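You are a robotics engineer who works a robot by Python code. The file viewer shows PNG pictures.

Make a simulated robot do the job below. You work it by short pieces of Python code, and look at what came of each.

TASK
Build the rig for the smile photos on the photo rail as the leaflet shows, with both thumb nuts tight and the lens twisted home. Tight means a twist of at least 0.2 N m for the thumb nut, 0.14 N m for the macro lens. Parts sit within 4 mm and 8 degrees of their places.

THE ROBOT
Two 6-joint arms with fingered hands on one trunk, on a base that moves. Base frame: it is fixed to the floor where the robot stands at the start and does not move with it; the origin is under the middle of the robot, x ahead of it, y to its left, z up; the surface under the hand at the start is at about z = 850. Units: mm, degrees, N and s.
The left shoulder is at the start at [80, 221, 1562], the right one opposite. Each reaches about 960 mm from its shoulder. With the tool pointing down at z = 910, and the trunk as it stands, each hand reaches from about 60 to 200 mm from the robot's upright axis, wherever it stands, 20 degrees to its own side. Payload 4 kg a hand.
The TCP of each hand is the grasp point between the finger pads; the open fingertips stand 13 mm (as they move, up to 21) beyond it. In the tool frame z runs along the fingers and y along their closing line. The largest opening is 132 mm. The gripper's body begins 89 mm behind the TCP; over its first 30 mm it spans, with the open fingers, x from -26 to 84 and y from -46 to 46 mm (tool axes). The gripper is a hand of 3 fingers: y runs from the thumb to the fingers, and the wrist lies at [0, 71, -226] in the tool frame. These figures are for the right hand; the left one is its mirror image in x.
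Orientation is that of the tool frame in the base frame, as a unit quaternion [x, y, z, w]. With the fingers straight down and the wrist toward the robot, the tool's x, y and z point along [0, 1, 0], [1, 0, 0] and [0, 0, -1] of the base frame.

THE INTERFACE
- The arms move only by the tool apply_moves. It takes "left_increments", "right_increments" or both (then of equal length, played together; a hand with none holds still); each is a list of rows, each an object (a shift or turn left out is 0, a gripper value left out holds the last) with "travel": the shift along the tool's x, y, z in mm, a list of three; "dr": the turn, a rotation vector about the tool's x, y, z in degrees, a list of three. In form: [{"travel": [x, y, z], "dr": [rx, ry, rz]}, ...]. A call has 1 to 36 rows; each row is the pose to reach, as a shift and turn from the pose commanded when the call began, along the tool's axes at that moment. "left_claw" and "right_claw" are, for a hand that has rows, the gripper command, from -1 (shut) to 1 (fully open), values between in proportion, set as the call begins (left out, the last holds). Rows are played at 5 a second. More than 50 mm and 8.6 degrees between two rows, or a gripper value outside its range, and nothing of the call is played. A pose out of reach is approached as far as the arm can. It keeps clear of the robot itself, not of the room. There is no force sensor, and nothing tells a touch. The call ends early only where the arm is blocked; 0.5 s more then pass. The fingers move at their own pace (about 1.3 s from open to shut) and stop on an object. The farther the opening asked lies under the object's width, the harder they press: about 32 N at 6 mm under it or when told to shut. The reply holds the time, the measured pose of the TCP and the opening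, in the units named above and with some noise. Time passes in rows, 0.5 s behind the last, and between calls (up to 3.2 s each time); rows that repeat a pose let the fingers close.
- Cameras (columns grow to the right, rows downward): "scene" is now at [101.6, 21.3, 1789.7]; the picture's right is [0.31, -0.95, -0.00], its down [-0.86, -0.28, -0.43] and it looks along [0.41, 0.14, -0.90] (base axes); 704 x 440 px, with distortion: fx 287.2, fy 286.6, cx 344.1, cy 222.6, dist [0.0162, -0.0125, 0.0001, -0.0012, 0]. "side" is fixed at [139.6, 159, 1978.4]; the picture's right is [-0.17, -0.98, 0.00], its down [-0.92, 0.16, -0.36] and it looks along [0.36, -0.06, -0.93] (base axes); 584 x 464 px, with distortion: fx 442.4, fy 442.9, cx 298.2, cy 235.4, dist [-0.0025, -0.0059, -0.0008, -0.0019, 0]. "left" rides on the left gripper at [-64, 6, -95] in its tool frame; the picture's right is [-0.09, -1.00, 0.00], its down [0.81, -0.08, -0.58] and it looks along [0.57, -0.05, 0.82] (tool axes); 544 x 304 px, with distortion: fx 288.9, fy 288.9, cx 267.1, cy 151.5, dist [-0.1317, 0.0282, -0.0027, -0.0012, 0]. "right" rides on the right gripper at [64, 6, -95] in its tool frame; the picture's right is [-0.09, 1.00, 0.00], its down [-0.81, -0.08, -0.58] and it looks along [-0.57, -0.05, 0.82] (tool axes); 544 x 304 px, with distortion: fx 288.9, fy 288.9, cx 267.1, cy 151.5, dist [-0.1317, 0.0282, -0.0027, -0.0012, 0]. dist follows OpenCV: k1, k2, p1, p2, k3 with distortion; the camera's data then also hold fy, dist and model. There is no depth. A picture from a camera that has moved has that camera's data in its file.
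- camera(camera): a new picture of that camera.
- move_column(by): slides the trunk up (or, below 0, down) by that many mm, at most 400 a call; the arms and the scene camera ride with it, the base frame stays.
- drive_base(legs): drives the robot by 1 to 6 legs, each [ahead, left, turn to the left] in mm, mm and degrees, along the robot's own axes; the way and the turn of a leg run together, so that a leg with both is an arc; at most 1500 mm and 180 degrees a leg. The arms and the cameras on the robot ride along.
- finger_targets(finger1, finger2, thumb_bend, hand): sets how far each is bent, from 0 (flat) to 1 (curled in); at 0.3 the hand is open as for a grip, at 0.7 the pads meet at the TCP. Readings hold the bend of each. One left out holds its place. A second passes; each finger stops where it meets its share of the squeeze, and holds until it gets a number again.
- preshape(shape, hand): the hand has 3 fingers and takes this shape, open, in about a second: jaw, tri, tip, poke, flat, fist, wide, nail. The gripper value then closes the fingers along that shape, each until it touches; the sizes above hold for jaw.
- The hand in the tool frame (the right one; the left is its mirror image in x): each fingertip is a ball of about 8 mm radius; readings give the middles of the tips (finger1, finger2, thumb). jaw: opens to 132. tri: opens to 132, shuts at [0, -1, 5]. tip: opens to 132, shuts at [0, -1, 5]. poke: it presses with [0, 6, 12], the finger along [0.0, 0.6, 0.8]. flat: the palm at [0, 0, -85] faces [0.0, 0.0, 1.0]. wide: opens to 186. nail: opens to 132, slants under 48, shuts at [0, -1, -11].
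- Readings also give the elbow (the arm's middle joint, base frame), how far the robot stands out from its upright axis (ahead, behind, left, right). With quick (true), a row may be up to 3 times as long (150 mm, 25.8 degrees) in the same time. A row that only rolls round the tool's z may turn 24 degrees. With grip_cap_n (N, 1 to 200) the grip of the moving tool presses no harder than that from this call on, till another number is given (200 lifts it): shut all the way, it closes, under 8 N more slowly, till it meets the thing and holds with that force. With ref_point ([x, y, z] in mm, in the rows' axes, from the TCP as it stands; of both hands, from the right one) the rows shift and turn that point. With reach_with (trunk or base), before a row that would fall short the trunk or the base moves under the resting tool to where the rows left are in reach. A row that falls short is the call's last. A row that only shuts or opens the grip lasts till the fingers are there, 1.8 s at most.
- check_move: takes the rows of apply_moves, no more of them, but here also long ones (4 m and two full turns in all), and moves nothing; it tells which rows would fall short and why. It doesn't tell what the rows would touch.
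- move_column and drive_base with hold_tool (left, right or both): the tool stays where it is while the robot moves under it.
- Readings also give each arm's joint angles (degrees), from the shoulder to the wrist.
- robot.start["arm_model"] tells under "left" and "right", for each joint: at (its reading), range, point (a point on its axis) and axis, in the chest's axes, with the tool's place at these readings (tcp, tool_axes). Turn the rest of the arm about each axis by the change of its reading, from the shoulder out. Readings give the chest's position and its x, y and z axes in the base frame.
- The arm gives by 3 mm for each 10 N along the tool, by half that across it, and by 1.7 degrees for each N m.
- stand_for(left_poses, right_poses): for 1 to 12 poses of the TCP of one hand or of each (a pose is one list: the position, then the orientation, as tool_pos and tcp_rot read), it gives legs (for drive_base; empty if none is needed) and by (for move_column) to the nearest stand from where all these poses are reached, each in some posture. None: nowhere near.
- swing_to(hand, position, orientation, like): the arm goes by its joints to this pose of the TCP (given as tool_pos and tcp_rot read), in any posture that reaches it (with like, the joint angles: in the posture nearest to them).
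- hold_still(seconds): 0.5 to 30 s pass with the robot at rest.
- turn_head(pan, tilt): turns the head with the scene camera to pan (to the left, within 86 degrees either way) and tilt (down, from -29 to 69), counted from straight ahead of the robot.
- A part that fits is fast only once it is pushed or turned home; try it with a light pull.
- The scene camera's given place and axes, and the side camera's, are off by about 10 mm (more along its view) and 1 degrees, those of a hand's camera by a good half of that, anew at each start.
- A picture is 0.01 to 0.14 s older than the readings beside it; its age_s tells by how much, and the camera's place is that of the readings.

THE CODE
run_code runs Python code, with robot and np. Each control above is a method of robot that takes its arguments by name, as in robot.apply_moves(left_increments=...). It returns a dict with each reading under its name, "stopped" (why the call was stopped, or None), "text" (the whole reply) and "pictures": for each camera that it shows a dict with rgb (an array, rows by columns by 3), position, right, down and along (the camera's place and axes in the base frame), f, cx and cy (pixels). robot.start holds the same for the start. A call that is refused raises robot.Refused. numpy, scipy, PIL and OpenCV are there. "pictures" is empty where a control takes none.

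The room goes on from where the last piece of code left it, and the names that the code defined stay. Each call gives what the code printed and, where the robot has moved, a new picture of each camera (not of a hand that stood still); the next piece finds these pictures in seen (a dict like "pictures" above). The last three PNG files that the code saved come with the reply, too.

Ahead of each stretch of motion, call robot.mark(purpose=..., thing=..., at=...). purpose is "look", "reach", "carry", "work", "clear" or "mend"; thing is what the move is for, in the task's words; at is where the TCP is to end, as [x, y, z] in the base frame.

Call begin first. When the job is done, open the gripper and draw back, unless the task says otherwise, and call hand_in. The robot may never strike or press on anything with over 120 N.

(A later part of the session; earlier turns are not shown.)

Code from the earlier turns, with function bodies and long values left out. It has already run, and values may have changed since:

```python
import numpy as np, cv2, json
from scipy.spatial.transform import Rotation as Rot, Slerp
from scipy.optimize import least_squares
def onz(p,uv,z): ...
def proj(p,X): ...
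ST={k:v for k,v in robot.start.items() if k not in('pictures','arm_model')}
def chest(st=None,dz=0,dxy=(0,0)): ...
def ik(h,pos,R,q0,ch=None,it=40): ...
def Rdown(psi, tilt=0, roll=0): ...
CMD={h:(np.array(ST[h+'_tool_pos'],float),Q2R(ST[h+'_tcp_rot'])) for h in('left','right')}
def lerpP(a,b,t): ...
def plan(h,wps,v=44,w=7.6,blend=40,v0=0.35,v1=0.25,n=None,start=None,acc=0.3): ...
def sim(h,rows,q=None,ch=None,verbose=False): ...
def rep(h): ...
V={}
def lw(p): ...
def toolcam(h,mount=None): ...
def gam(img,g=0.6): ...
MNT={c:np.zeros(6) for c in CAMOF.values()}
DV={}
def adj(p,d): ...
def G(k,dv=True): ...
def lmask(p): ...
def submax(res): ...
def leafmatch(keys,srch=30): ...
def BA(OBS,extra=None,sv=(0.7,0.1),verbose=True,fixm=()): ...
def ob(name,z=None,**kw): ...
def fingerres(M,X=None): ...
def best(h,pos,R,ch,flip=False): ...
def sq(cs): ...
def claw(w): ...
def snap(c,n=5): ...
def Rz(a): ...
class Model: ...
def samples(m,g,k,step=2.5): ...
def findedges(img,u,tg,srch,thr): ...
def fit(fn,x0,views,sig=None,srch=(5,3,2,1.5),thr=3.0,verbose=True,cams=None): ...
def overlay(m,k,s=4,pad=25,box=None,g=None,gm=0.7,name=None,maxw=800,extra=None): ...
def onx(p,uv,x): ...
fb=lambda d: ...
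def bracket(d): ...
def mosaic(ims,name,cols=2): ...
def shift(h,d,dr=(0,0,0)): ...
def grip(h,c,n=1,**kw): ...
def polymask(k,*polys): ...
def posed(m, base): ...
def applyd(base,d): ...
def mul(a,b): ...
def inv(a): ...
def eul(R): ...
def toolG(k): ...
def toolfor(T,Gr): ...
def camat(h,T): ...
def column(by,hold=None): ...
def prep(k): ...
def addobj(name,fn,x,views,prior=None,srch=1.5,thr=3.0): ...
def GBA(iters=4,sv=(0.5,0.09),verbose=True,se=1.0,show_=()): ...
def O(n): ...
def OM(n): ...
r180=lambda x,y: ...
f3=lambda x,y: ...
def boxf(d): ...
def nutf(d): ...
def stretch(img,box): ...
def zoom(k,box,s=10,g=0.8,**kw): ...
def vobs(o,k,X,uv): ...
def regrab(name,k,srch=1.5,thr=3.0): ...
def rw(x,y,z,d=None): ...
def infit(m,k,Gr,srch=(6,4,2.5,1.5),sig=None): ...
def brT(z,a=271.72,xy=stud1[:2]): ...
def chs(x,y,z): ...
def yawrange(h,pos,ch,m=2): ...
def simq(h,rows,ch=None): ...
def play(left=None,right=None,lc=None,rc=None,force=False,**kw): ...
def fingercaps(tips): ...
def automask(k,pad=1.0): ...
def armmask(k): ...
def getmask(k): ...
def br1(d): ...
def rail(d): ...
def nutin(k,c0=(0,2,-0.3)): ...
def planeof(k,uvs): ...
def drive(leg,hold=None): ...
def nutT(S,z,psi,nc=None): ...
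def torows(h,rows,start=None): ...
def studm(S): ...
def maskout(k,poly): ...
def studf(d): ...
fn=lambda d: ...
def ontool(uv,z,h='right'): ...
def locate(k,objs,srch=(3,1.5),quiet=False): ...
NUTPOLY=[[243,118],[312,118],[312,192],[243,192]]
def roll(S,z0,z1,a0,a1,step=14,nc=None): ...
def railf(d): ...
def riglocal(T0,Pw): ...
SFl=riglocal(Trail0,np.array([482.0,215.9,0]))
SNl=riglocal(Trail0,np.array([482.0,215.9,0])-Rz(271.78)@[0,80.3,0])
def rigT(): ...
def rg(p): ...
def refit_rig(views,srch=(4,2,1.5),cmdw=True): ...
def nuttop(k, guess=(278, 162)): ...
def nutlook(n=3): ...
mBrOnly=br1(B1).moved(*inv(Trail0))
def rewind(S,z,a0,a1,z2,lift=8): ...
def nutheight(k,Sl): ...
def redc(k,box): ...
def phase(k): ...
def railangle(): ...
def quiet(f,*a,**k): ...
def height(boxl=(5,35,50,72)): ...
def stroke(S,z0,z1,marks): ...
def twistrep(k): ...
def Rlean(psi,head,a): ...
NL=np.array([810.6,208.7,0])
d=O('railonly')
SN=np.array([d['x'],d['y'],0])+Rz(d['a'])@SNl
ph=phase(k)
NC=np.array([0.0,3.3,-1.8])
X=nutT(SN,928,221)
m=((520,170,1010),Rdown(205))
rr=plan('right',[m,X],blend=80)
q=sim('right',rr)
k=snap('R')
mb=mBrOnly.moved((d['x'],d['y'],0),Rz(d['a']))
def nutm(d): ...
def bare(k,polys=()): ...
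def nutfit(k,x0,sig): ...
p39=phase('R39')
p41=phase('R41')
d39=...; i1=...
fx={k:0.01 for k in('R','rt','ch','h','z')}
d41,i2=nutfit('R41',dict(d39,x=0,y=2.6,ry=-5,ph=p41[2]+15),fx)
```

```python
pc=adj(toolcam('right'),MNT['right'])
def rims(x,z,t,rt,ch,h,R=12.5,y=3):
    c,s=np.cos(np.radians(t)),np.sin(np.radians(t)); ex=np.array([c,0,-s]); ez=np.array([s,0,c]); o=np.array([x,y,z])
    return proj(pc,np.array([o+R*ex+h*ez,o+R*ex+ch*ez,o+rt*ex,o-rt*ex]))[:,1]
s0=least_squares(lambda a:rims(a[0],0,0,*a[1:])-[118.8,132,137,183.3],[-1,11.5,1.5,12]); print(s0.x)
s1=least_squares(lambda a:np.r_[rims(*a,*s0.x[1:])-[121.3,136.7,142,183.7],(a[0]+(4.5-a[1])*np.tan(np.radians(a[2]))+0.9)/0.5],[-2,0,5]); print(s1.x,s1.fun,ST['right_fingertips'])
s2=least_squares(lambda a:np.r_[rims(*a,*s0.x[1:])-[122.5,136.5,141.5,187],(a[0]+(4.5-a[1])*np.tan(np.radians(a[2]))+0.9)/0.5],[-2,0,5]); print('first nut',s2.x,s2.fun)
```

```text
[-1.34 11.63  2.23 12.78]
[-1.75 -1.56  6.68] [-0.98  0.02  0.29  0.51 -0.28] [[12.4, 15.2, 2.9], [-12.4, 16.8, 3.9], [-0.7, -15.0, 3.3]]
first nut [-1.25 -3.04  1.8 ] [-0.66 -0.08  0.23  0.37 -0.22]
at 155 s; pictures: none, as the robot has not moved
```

```python
TILT=Rot.from_euler('y',-6.5,degrees=True).as_matrix()
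def nutT(S,z,psi,nc=None):
    R=Rdown(psi)@TILT; nc=NC if nc is None else nc
    return np.r_[S[:2],z]-R@nc,R
shift('right',(-0.4,1.0,1.1),(0.25,-0.2,0))
SN=np.array([400.9,198.8,0]); NC=np.array([-1.7,2.6,-1.6])
rows=plan('right',[nutT(SN,903,221)],v=14,w=3.5,v1=0.4)+[nutT(SN,900,221),nutT(SN,897.5,219),nutT(SN,895.5,214),nutT(SN,894,206),nutT(SN,893,196),nutT(SN,892,188),nutT(SN,891.5,184)]
sim('right',rows+[nutT(SN,890,184-10*i) for i in range(29)])
r=play(right=rows); k=snap('R'); maskout(k,NUTPOLY); T=locate(k,['railonly']); print(T[0]+T[1]@NC,phase(k),ST['right_fingertips'])
mosaic([zoom(k,(230,100,330,200),5)],'a.png',3)
```

```text
right rows 40 min margin 7 at 3, end 43, ik err 0.0, max dq 15 end q [-45.   7.  72.  36. -54. 129.]
t 157.8
 right pos [402.5 197.8 889.8] err [-1.1   0.32  0.08] rot err [-0.17 -0.06 -0.19] psi -176.2 w 19.1 q [ -59.    3.   77.  -35.  -56. -108.]
R42 tool [401.96 197.92 889.33] -cmd [-1.64  0.44 -0.39] [-0.21  0.03 -0.07]
 located R42 [402.96 198.4  889.56] -cmd [-0.64  0.92 -0.16] [-0.2  -0.1  -0.01] n 194 med 0.18
[400.26 199.73 891.33] (np.float64(-0.03249574966053979), np.float64(2.3657821968174866), np.float64(29.23054689456739)) [[12.1, 14.2, 2.5], [-12.3, 15.3, 2.3], [-0.7, -15.0, 3.3]]
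at 158 s; pictures: scene, right, side, a.png
```

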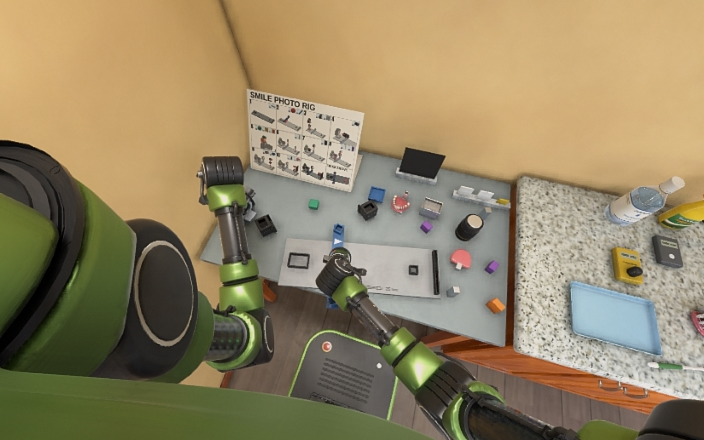

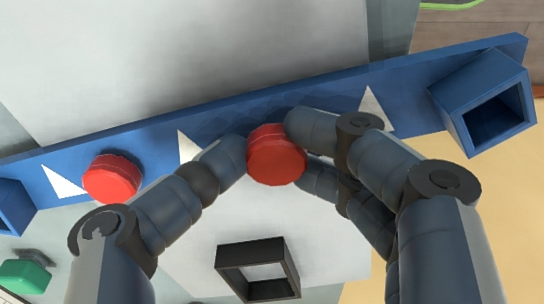

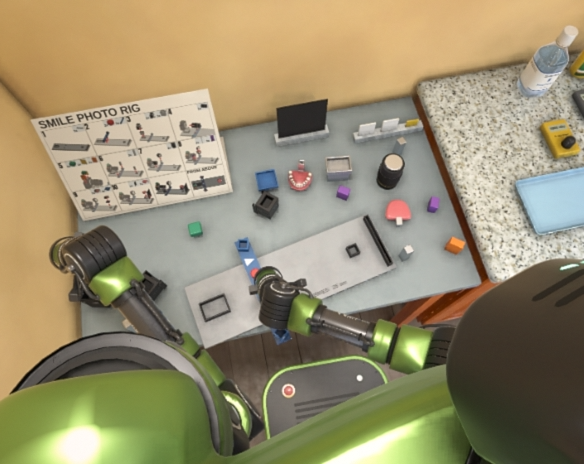

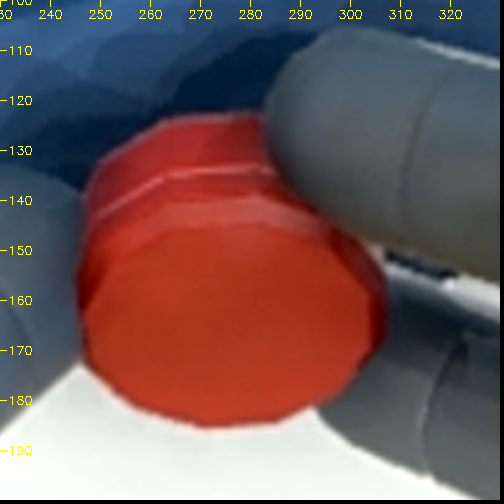

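```python
robot.mark(purpose='work',thing='thumb nut',at=[401,199,888])
rows=[nutT(SN,890,182)]+roll(SN,889.3,888.8,182,-100,step=14); sim('right',rows)
r=play(right=rows); k=snap('R'); maskout(k,NUTPOLY); T=locate(k,['railonly']); print(T[0]+T[1]@NC,phase(k),ST['right_fingertips'],railangle())
```

```text
right rows 23 min margin 7 at 10, end 39, ik err 0.0, max dq 13 end q [-46.   6.  73.  34. -52. 133.]
t 162.8
 right pos [402.3 200.9 888.1] err [-0.54 -0.2   1.08] rot err [-0.21  0.19  0.02] psi -100.0 w 19.2 q [-46.   6.  74.  33. -52. 134.]
R43 tool [401.14 201.16 888.35] -cmd [-1.7   0.06  1.33] [-0.15  0.22  0.01]
 located R43 [401.34 201.53 887.46] -cmd [-1.5   0.44  0.44] [-0.03  0.23  0.09] n 249 med 0.22
[399.41 199.23 889.25] (np.float64(-0.4090709197129833), np.float64(2.2135548626097377), np.float64(24.28126614061131)) [[12.1, 14.2, 2.5], [-12.3, 15.3, 2.3], [-0.7, -15.0, 3.3]] {'x': np.float64(438.39948951510894), 'y': np.float64(206.97776118669765), 'a': np.float64(283.6668198037432)}
at 163 s; pictures: scene, right, side
```

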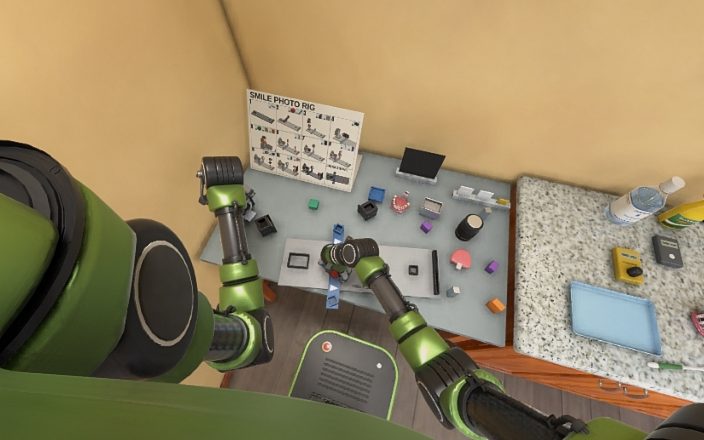

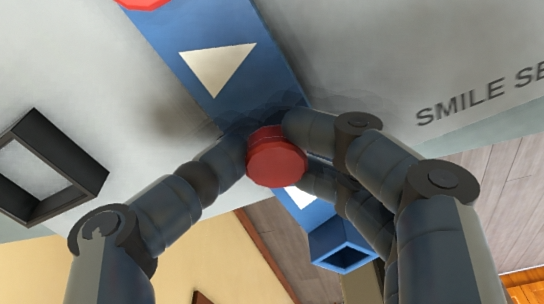

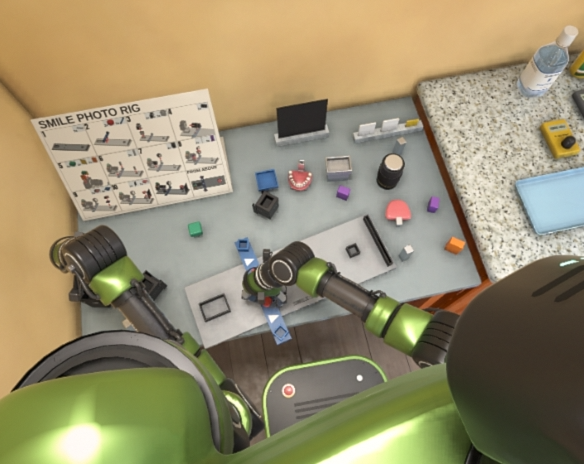

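```python
p,R=CMD['right']; TILT=np.eye(3); NC=np.array([0,3.5,-0.5]); SN=np.array([400.5,198.9,0])
up=nutT(SN,897,-100)
rows=[(p+[0,0,0.7],R),(p+[0,0,2],R),lerpP((p+[0,0,5],R),up,0.3),up]+roll(SN,897,897,-100,218,step=20)+[nutT(SN,893.5,221),nutT(SN,891,221)]
quiet(play,right=rows,rc=claw(40))
def hgt(S):
    kr=quiet(snap,'R',2); maskout(kr,NUTPOLY); T=quiet(locate,kr,['railonly']); g=G(kr); c=redc(kr,(230,100,330,205))[0]
    zs=np.arange(875,895,0.05); dd=np.array([(onz(g,c,z)-S)@T[1][:,0] for z in zs]); print(kr,'nut centre z',zs[np.abs(dd).argmin()].round(2),'side',((onz(g,c,884)-S)@T[1][:,1]).round(2),'t',ST['time_s'])
hgt(SN); z=890.7
for i in range(2):
    quiet(grip,'right',-1)
    quiet(play,right=roll(SN,z,z-0.9,221,-103,step=16)); z-=0.9
    k=quiet(snap,'R',2); maskout(k,NUTPOLY); twistrep(k); rep('right')
    quiet(rewind,SN,z,-103,221,z+0.3); hgt(SN)
print(railangle())
```

```text
R44 nut centre z 886.9 side -0.23 t 169.2
R45 psi -103 twist seen [-0.12  0.31 -0.16] read [-0.16  0.3  -0.17] phase [-0.8  2.6 10.3] [[11.3, 12.5, 3.3], [-12.2, 15.9, 4.0], [-0.7, -14.3, 2.7]] 19.0
 right pos [402.  200.4 886.6] err [ 0.71 -1.91 -2.7 ] rot err [-0.19  0.37 -0.21] psi -103.2 w 19.0 q [-50.   3.  77.  24. -46. 142.]
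R46 nut centre z 884.8 side 3.39 t 183.2
R47 psi -103 twist seen [-0.15  0.17  0.12] read [-0.22  0.17  0.08] phase [ 0.2  2.9 26.3] [[11.9, 15.1, 3.7], [-12.1, 14.6, 4.7], [-0.3, -14.9, 3.2]] 17.0
 right pos [401.3 201.3 885.6] err [ 0.01 -1.01 -2.8 ] rot err [-0.21  0.14  0.14] psi -102.9 w 17.0 q [-50.   3.  77.  24. -46. 141.]
R48 nut centre z 880.7 side 2.42 t 196.7
{'x': np.float64(438.4510338877671), 'y': np.float64(206.93709210974268), 'a': np.float64(283.65799651404365)}
at 197 s; pictures: scene, right, side
```

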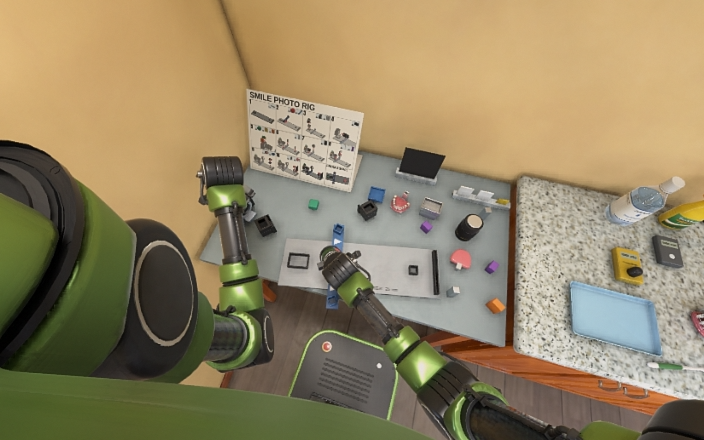

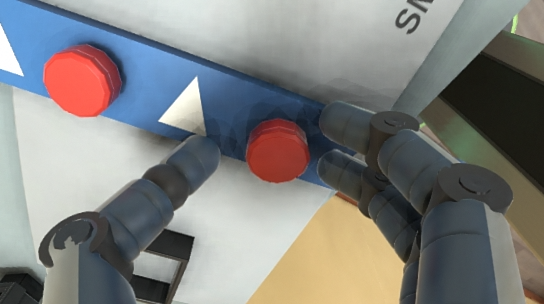

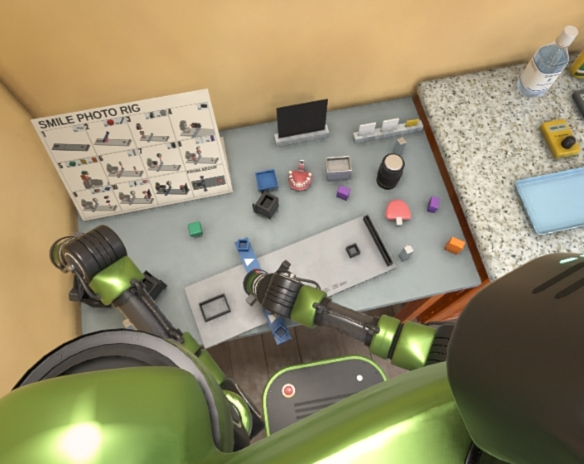

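```python
for k in('R44','R46','R48'):
    print(k,DV[k],V[k]['tool'][0]-V[k]['cmd'][0],redc(k,(230,100,330,205))[0],redc(k,(25,35,135,130))[0])
    g=G(k,False); d=O('railonly'); SFw=np.array([d['x'],d['y'],0])+Rz(d['a'])@SFl
    print('   far',onz(g,redc(k,(25,35,135,130))[0],883)-SFw,'near',onz(g,redc(k,(230,100,330,205))[0],884.5)-SN)
mosaic([overlay(mb,k,box=(0,0,544,304),maxw=880,extra=OM('railonly'),g=G(k,False)) for k in('R44','R48')],'a.png')
```

```text
R44 [-0.1   0.35  0.74  0.02 -0.05 -0.08] [-0.08 -0.94 -0.21] [276.81 152.7 ] [81.11 79.17]
   far [  1.04  -0.82 883.  ] near [ -0.29   0.31 884.5 ]
R46 [-0.11  0.77  0.59 -0.02 -0.05 -0.03] [ 0.48 -0.93 -1.17] [278.   153.33] [79.94 81.65]
   far [  1.04  -1.33 883.  ] near [  0.5   -0.74 884.5 ]
R48 [-0.09  0.63  0.59 -0.   -0.07 -0.03] [ 0.43 -1.43  0.95] [277.15 151.62] [81.37 80.58]
   far [  1.03  -1.25 883.  ] near [  0.72  -1.07 884.5 ]
at 197 s; pictures: a.png
```

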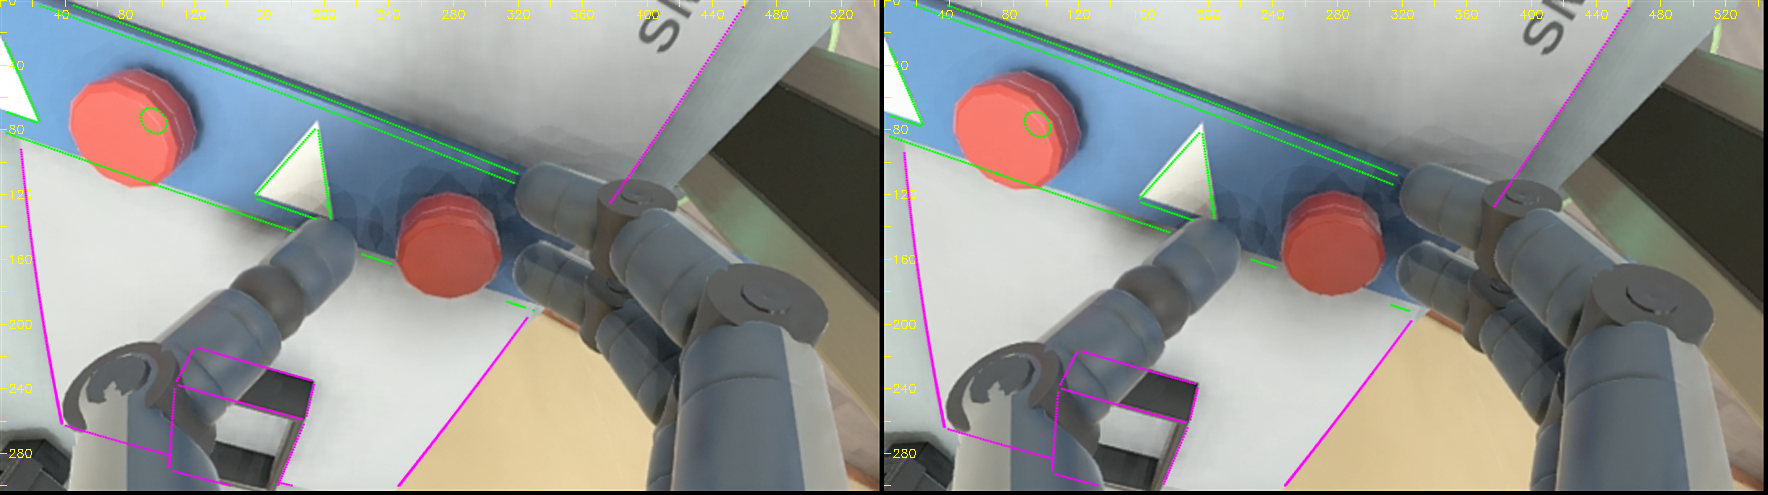

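```python
SN=np.array([400.7,198.7,0]); z=888.6
quiet(play,right=[nutT(SN,z,221)]*2,rc=-1,grip_cap_n=20); 
print(ST['right_gripper_width'])
if ST['right_gripper_width']>24: quiet(grip,'right',-1)
res_=stroke(SN,z,z-0.6,[221,60,-22,-103]); z-=0.6
if not res_[2]:
    quiet(rewind,SN,z,-103,221,z+0.5); quiet(grip,'right',-1)
    res_=stroke(SN,z,z-0.5,[221,140,60,-22,-103])
print(res_,ST['time_s'])
```

```text
17.8
R50 psi 60 twist 0.39 tilt [-0.03 -0.18] dpos [-0.7   0.14 -1.23] slip -9.1 nut [-0.3  2.7] rail 283.63
(60, np.float64(888.3018518518519), True) 201.8
at 202 s; pictures: scene, right, side
```

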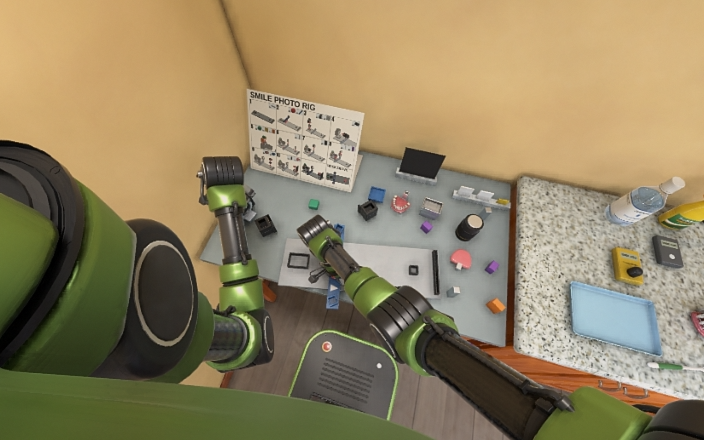

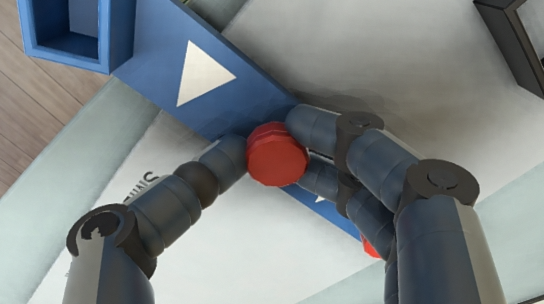

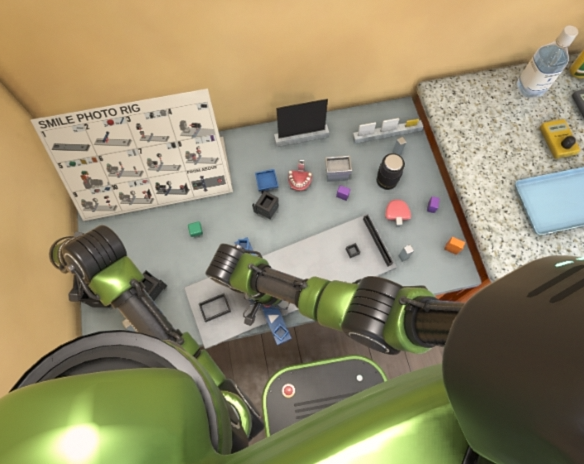

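```python
maskout('R50',NUTPOLY); twistrep('R50')
quiet(play,right=[CMD['right']]*2+roll(SN,888.3,888.1,60,35,step=7),rc=-1,grip_cap_n=200)
k=quiet(snap,'R',3); maskout(k,NUTPOLY); twistrep(k); print(railangle()); rep('right')
```

```text
R50 psi 60 twist seen [-0.01 -0.21  0.68] read [-0.03 -0.18  0.39] phase [-0.3  2.7 11.9] [[11.6, 15.0, 4.2], [-11.9, 17.1, 4.2], [-0.2, -14.9, 2.9]] 18.9
R51 psi 35 twist seen [-0.21 -0.32  0.02] read [-0.22 -0.28 -0.01] phase [-0.3  2.5 12.3] [[11.6, 14.1, 3.8], [-11.8, 15.6, 3.6], [-0.2, -14.9, 2.9]] 18.3
{'x': np.float64(438.2491330667622), 'y': np.float64(207.04520268744187), 'a': np.float64(283.62044174296904)}
 right pos [397.8 196.4 886. ] err [-0.03 -0.29 -1.6 ] rot err [-0.26 -0.25 -0.03] psi 35.0 w 18.3 q [ -52.   27.   43.   11. -108.   16.]
at 204 s; pictures: scene, right, side
```

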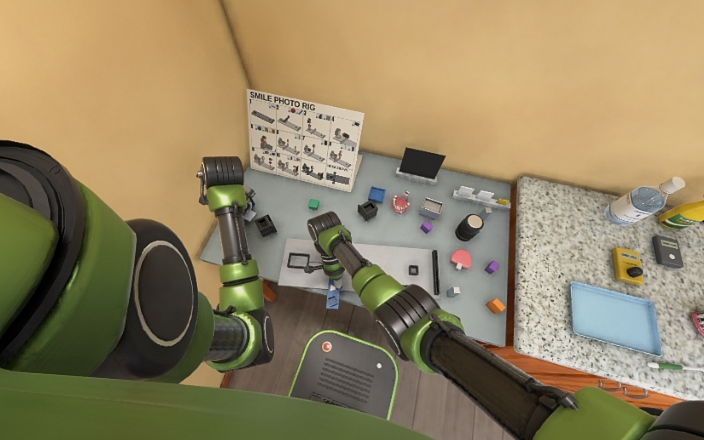

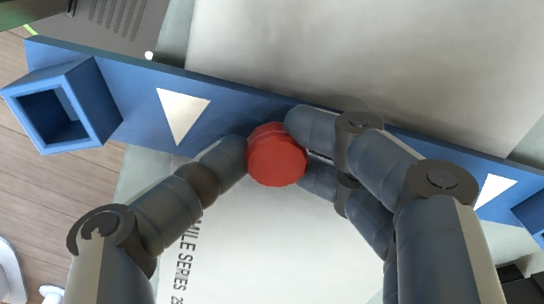

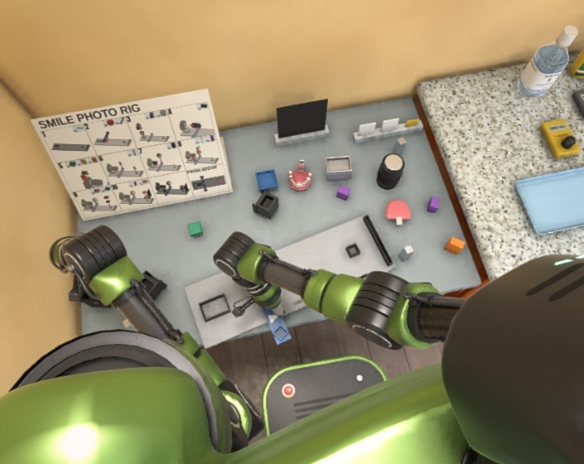

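```python
z=888.1
res_=stroke(SN,z,z-0.3,[35,-35,-103]); z-=0.1
if not res_[2]:
    quiet(rewind,SN,z,-103,221,z+0.8); quiet(grip,'right',-1)
    res_=stroke(SN,z+0.4,z,[221,156,91,26,-39,-103])
print(res_,ST['time_s'])
```

```text
R53 psi -35 twist 0.03 tilt [-0.45  0.02] dpos [-0.95 -0.44 -1.82] slip -1.8 nut [0.  2.9] rail 283.67
R54 psi -103 twist 0.28 tilt [-0.49  0.22] dpos [ 0.06 -0.5  -1.38] slip 0.0 nut [-0.4  3.1] rail 283.70
R56 psi 156 twist -0.04 tilt [-0.12  0.16] dpos [-0.41 -0.59 -2.14] slip -4.2 nut [-0.5  3.2] rail 283.78
R57 psi 91 twist 0.19 tilt [0.06 0.19] dpos [-1.14 -0.23 -1.91] slip -0.1 nut [-0.1  3.2] rail 283.70
R58 psi 26 twist 0.50 tilt [0.04 0.03] dpos [-1.21 -0.45 -1.85] slip -1.3 nut [0.1 3. ] rail 283.66
(26, np.float64(888.1592592592592), True) 219.0
at 219 s; pictures: scene, right, side
```

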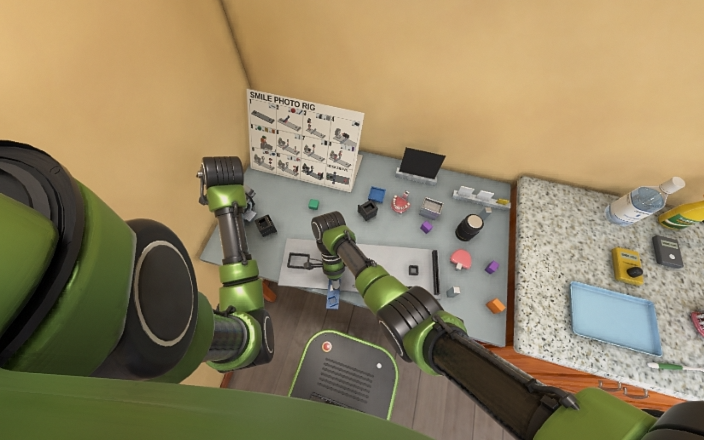

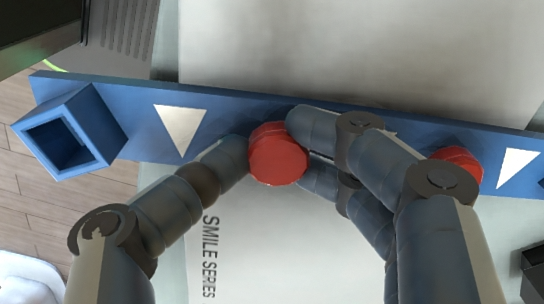

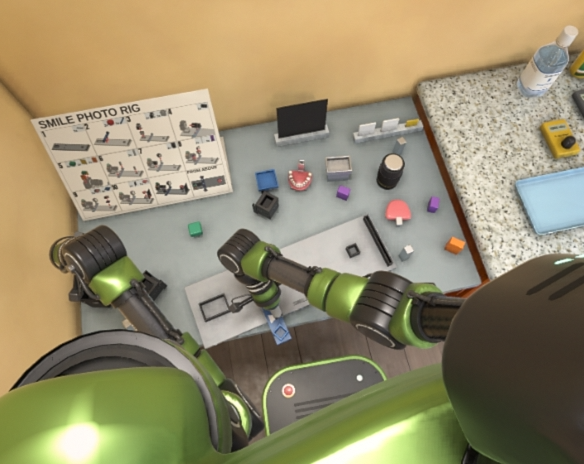

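```python
maskout('R58',NUTPOLY); twistrep('R58')
quiet(play,right=roll(SN,888.1,887.8,26,11,step=6))
k=quiet(snap,'R',3); maskout(k,NUTPOLY); twistrep(k); print(railangle()); rep('right')
```

```text
R58 psi 26 twist seen [ 0.05 -0.04  0.51] read [0.04 0.03 0.5 ] phase [ 0.1  3.  27.2] [[11.4, 14.6, 4.2], [-11.6, 17.7, 3.6], [0.7, -14.3, 3.0]] 18.6
R59 psi 11 twist seen [-0.03 -0.2   0.68] read [-0.1  -0.18  0.56] phase [-0.   3.1 27.5] [[11.4, 14.6, 4.2], [-11.6, 17.7, 3.6], [0.7, -14.3, 3.0]] 18.6
{'x': np.float64(438.24812470166296), 'y': np.float64(207.19333029885146), 'a': np.float64(283.6501579886001)}
 right pos [396.7 197.7 886.2] err [-0.56 -0.33 -1.1 ] rot err [-0.15 -0.18  0.61] psi 11.6 w 18.6 q [ -49.   24.   48.   24. -104.   36.]
at 220 s; pictures: scene, right, side
```

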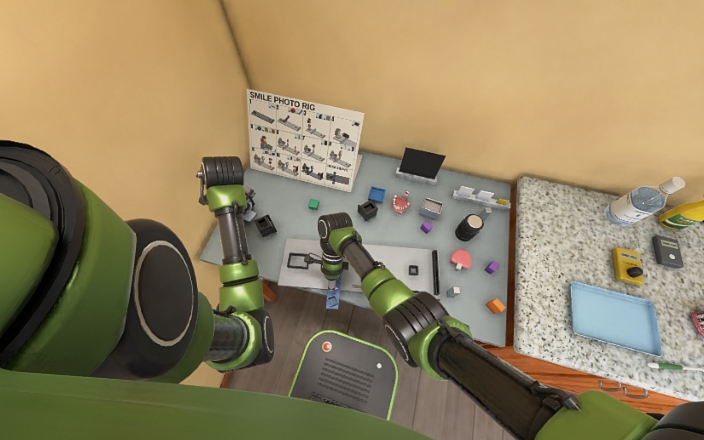

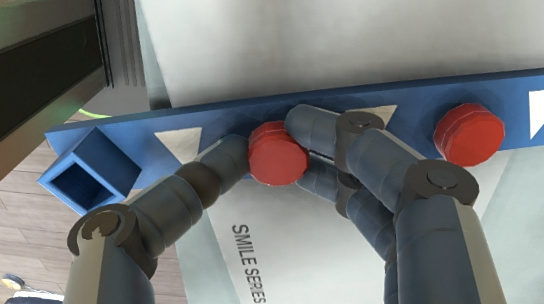

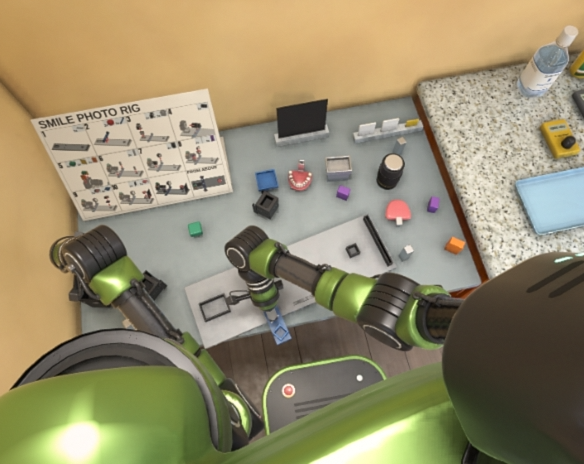

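```python
quiet(play,right=roll(SN,887.8,887.6,11,-19,step=8))
k=quiet(snap,'R',3); maskout(k,NUTPOLY); twistrep(k); print(railangle()); rep('right')
```

```text
R60 psi -19 twist seen [-0.08  0.14  0.61] read [-0.17  0.13  0.49] phase [ 0.2  3.  26.5] [[11.5, 13.5, 3.3], [-11.6, 17.7, 3.6], [0.2, -14.7, 3.5]] 18.6
{'x': np.float64(438.4916475583291), 'y': np.float64(207.01271462466892), 'a': np.float64(283.6390123838462)}
 right pos [398.  200.  886.3] err [ 0.61  0.16 -0.8 ] rot err [-0.23  0.12  0.45] psi -18.6 w 18.6 q [-46.  18.  56.  36. -94.  61.]
at 221 s; pictures: scene, right, side
```

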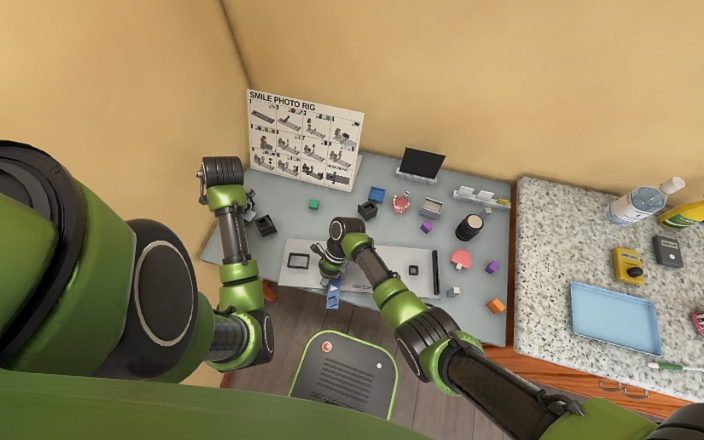

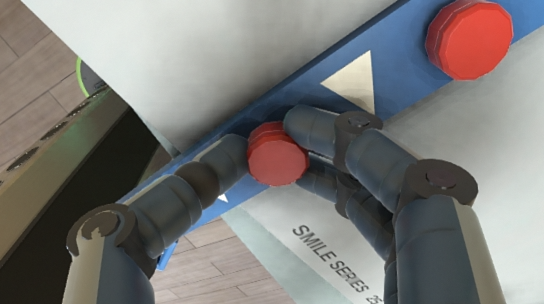

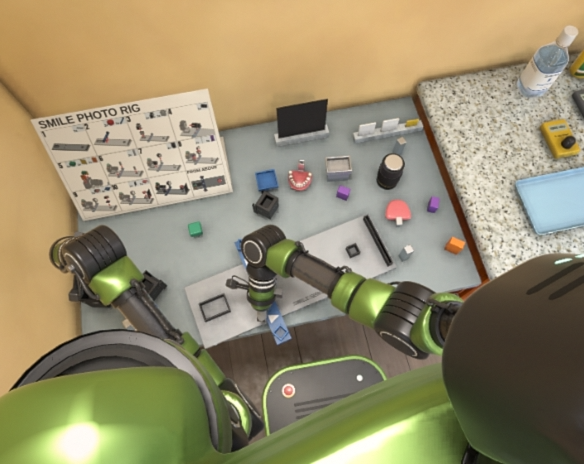

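```python
quiet(play,right=roll(SN,887.6,887.4,-19,-35,step=8))
k=quiet(snap,'R',3); maskout(k,NUTPOLY); twistrep(k); maskout('R53',NUTPOLY); twistrep('R53'); print(railangle()); rep('right')
mosaic([zoom(kk,(235,110,320,195),5) for kk in('R58','R59','R60',k)],'a.png',4)
```

```text
R61 psi -35 twist seen [-0.15  0.23  0.5 ] read [-0.24  0.2   0.38] phase [ 0.3  2.9 24.6] [[11.5, 13.5, 3.3], [-11.6, 17.7, 3.6], [0.2, -14.7, 3.5]] 18.6
R53 psi -35 twist seen [-0.33 -0.    0.17] read [-0.45  0.02  0.03] phase [ 0.   2.9 10.6] [[11.6, 14.1, 3.8], [-11.8, 15.6, 3.6], [-0.2, -14.9, 2.9]] 18.4
{'x': np.float64(438.52884404641554), 'y': np.float64(206.8696600646575), 'a': np.float64(283.6989905016654)}
 right pos [398.  201.2 885.3] err [ 0.17  0.49 -1.6 ] rot err [-0.21  0.15  0.54] psi -34.5 w 18.6 q [-45.  15.  61.  39. -86.  74.]
at 222 s; pictures: scene, right, side, a.png
```

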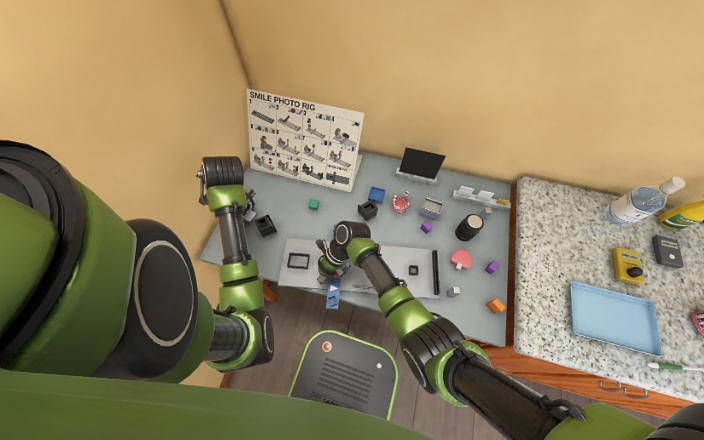

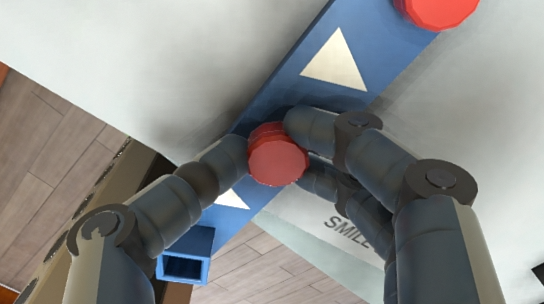

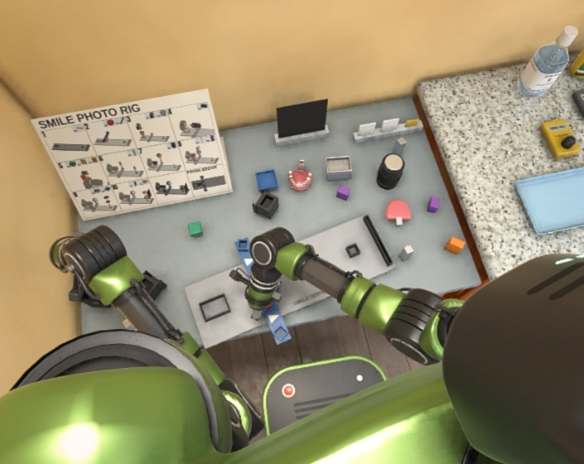

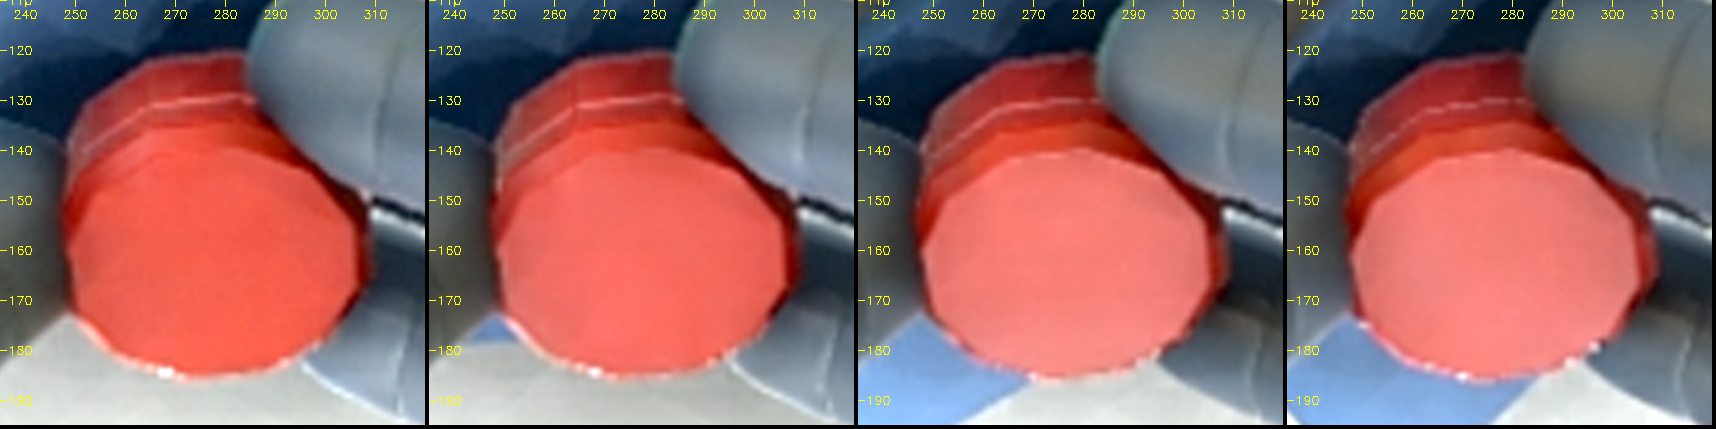

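```python
print([(kk,toolG(kk)[0][2].round(1)) for kk in('R19','R20','R26','R33','R34','R35','R45','R47','R50','R51','R53','R58','R59','R60','R61')])
quiet(play,right=[nutT(SN,887.4,-35),nutT(SN,888.5,-35),nutT(SN,890,-35)],rc=claw(36))
k=quiet(snap,'R',3); maskout(k,NUTPOLY); twistrep(k)
quiet(grip,'right',-1); k=quiet(snap,'R',3); maskout(k,NUTPOLY); twistrep(k); print(toolG(k)[0])
quiet(play,right=roll(SN,889.5,889.3,-35,-57,step=8))
k=quiet(snap,'R',3); maskout(k,NUTPOLY); twistrep(k); print(toolG(k)[0],railangle())
```

```text
[('R19', np.float64(885.9)), ('R20', np.float64(886.2)), ('R26', np.float64(887.0)), ('R33', np.float64(886.8)), ('R34', np.float64(885.9)), ('R35', np.float64(887.4)), ('R45', np.float64(886.6)), ('R47', np.float64(886.3)), ('R50', np.float64(886.3)), ('R51', np.float64(886.1)), ('R53', np.float64(885.1)), ('R58', np.float64(886.2)), ('R59', np.float64(885.6)), ('R60', np.float64(885.9)), ('R61', np.float64(885.4))]
R62 psi -35 twist seen [-0.19  0.18 -0.12] read [-0.25  0.23 -0.18] phase [ 2.3  1.3 24.8] [[12.0, 28.4, 5.2], [-11.6, 25.9, 5.0], [0.4, -27.7, 3.8]] 36.6
R63 psi -35 twist seen [-0.31  0.29 -0.07] read [-0.36  0.27 -0.12] phase [ 1.9  2.1 22.8] [[12.8, 14.9, 5.3], [-11.8, 15.5, 4.9], [0.7, -16.2, 3.4]] 16.7
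[397.89 200.24 886.13]
R64 psi -57 twist seen [-0.3   0.18  0.33] read [-0.35  0.11  0.32] phase [ 0.7  2.4 14.3] [[11.9, 14.1, 4.0], [-11.8, 15.5, 4.9], [0.5, -14.5, 2.6]] 16.7
[400.22 201.26 887.29] {'x': np.float64(438.4955574158933), 'y': np.float64(206.93315150766253), 'a': np.float64(283.6398806311717)}
at 227 s; pictures: scene, right, side
```

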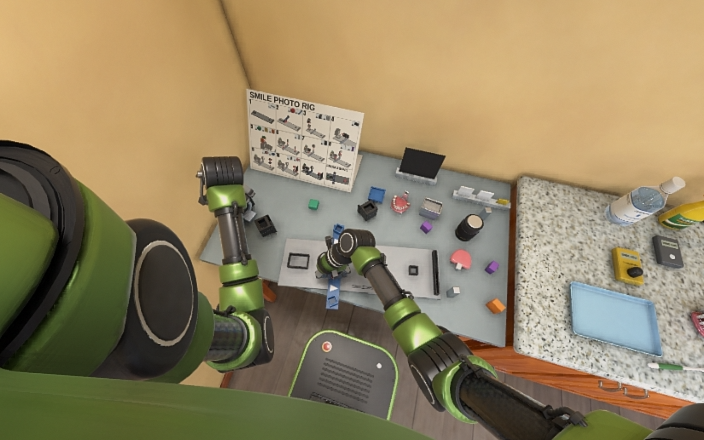

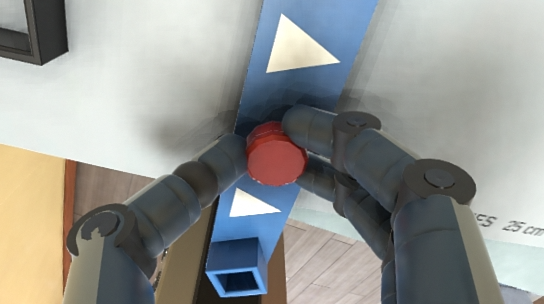

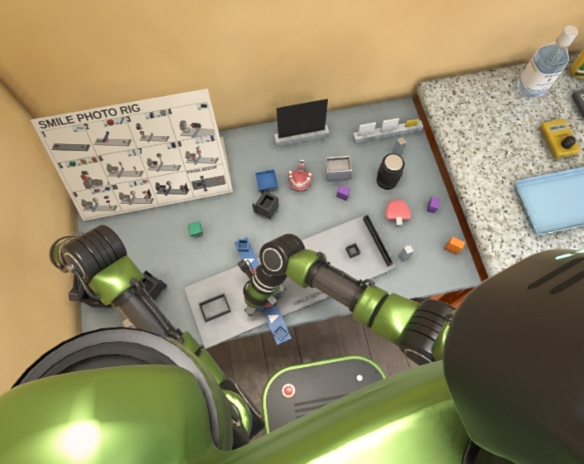

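```python
robot.mark(purpose='reach',thing='thumb nut',at=[477,220,889])
SF=np.array([478.4,217.3,0])
rows=[nutT(SN,889.3,-57),nutT(SN,891,-57)]+plan('right',[nutT(SN,915,-57),nutT(SF,915,-60),nutT(SF,890,-60)],start=nutT(SN,891,-57),v=26,blend=10)
sim('right',rows); quiet(play,right=rows,rc=claw(38))
k=quiet(snap,'R',3); maskout(k,NUTPOLY); twistrep(k)
robot.mark(purpose='work',thing='thumb nut',at=[477,220,888])
quiet(grip,'right',-1); k=quiet(snap,'R',3); maskout(k,NUTPOLY); twistrep(k); print(toolG(k)[0])
quiet(play,right=roll(SF,889.5,889.3,-60,-82,step=8))
k=quiet(snap,'R',3); maskout(k,NUTPOLY); twistrep(k); print(toolG(k)[0],railangle())
```

```text
right rows 10 min margin 38 at 4, end 45, ik err 0.0, max dq 6 end q [-40.  23.  50.  42. -70.  86.]
R65 psi -60 twist seen [-0.01  0.03 -0.22] read [-0.2   0.01 -0.15] phase [ 1.8  3.1 19.9] [[12.4, 27.0, 5.1], [-11.8, 27.5, 5.5], [0.7, -28.7, 3.6]] 38.8
R66 psi -60 twist seen [-0.05 -0.06 -0.13] read [-0.12 -0.15 -0.08] phase [ 1.6  3.6 22.3] [[12.2, 16.8, 4.3], [-12.4, 19.1, 4.6], [-0.4, -14.7, 2.8]] 20.1
[476.26 220.97 887.34]
R67 psi -82 twist seen [-0.07 -0.05  0.42] read [-0.11 -0.08  0.46] phase [-0.5  3.6  2.3] [[11.9, 12.9, 4.2], [-12.1, 19.4, 5.4], [-0.2, -14.3, 2.1]] 19.4
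[478.99 221.92 886.66] {'x': np.float64(438.6756953747497), 'y': np.float64(207.01107122423835), 'a': np.float64(283.67037922242656)}
at 234 s; pictures: scene, right, side
```

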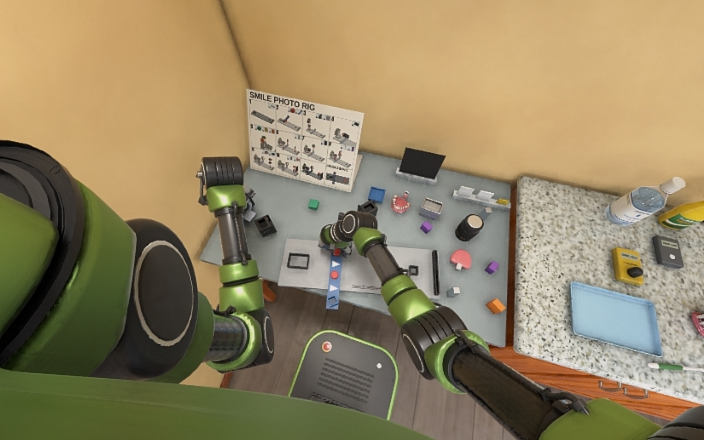

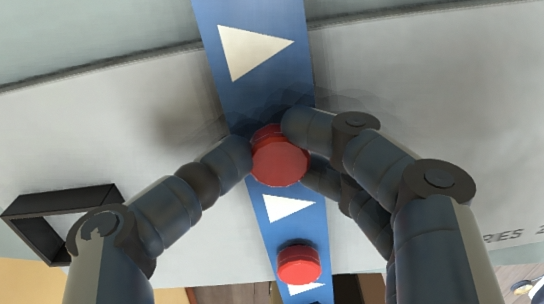

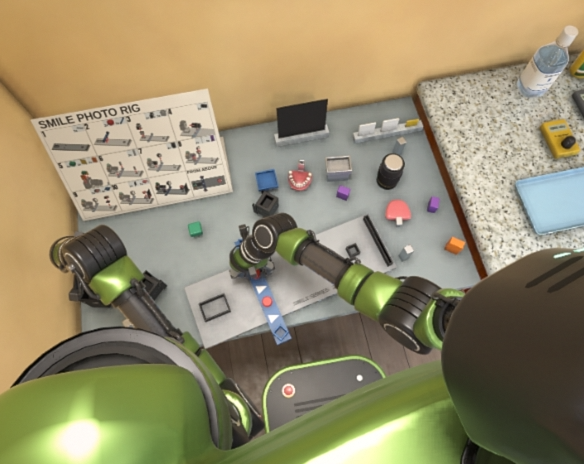

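```python
def riser(d):
    m=Model().box((0,0),d['l'],d['w'],d['z0'],d['zc'],top=False).box((0,0),d['L'],d['W'],d['zc'],d['z1']); m.rect((0,0),d['li'],d['wi'],d['z1'])
    return m.moved((d['x'],d['y'],0),Rz(d['a']))
RS=dict(x=738,y=-55,a=90,l=60,w=40,L=68,W=48,li=60,wi=40,z0=851,zc=892,z1=905)
mosaic([overlay(riser(RS),k,s=6,pad=14,maxw=580) for k in('R1','R2','R5','S9','C9','R6')],'a.png',3)
mosaic([zoom('L14',(375,50,525,210),5,g=0.6),zoom('L15',(285,0,405,120),6,g=0.6)],'b.png',3)
```

```text
at 234 s; pictures: a.png, b.png
```

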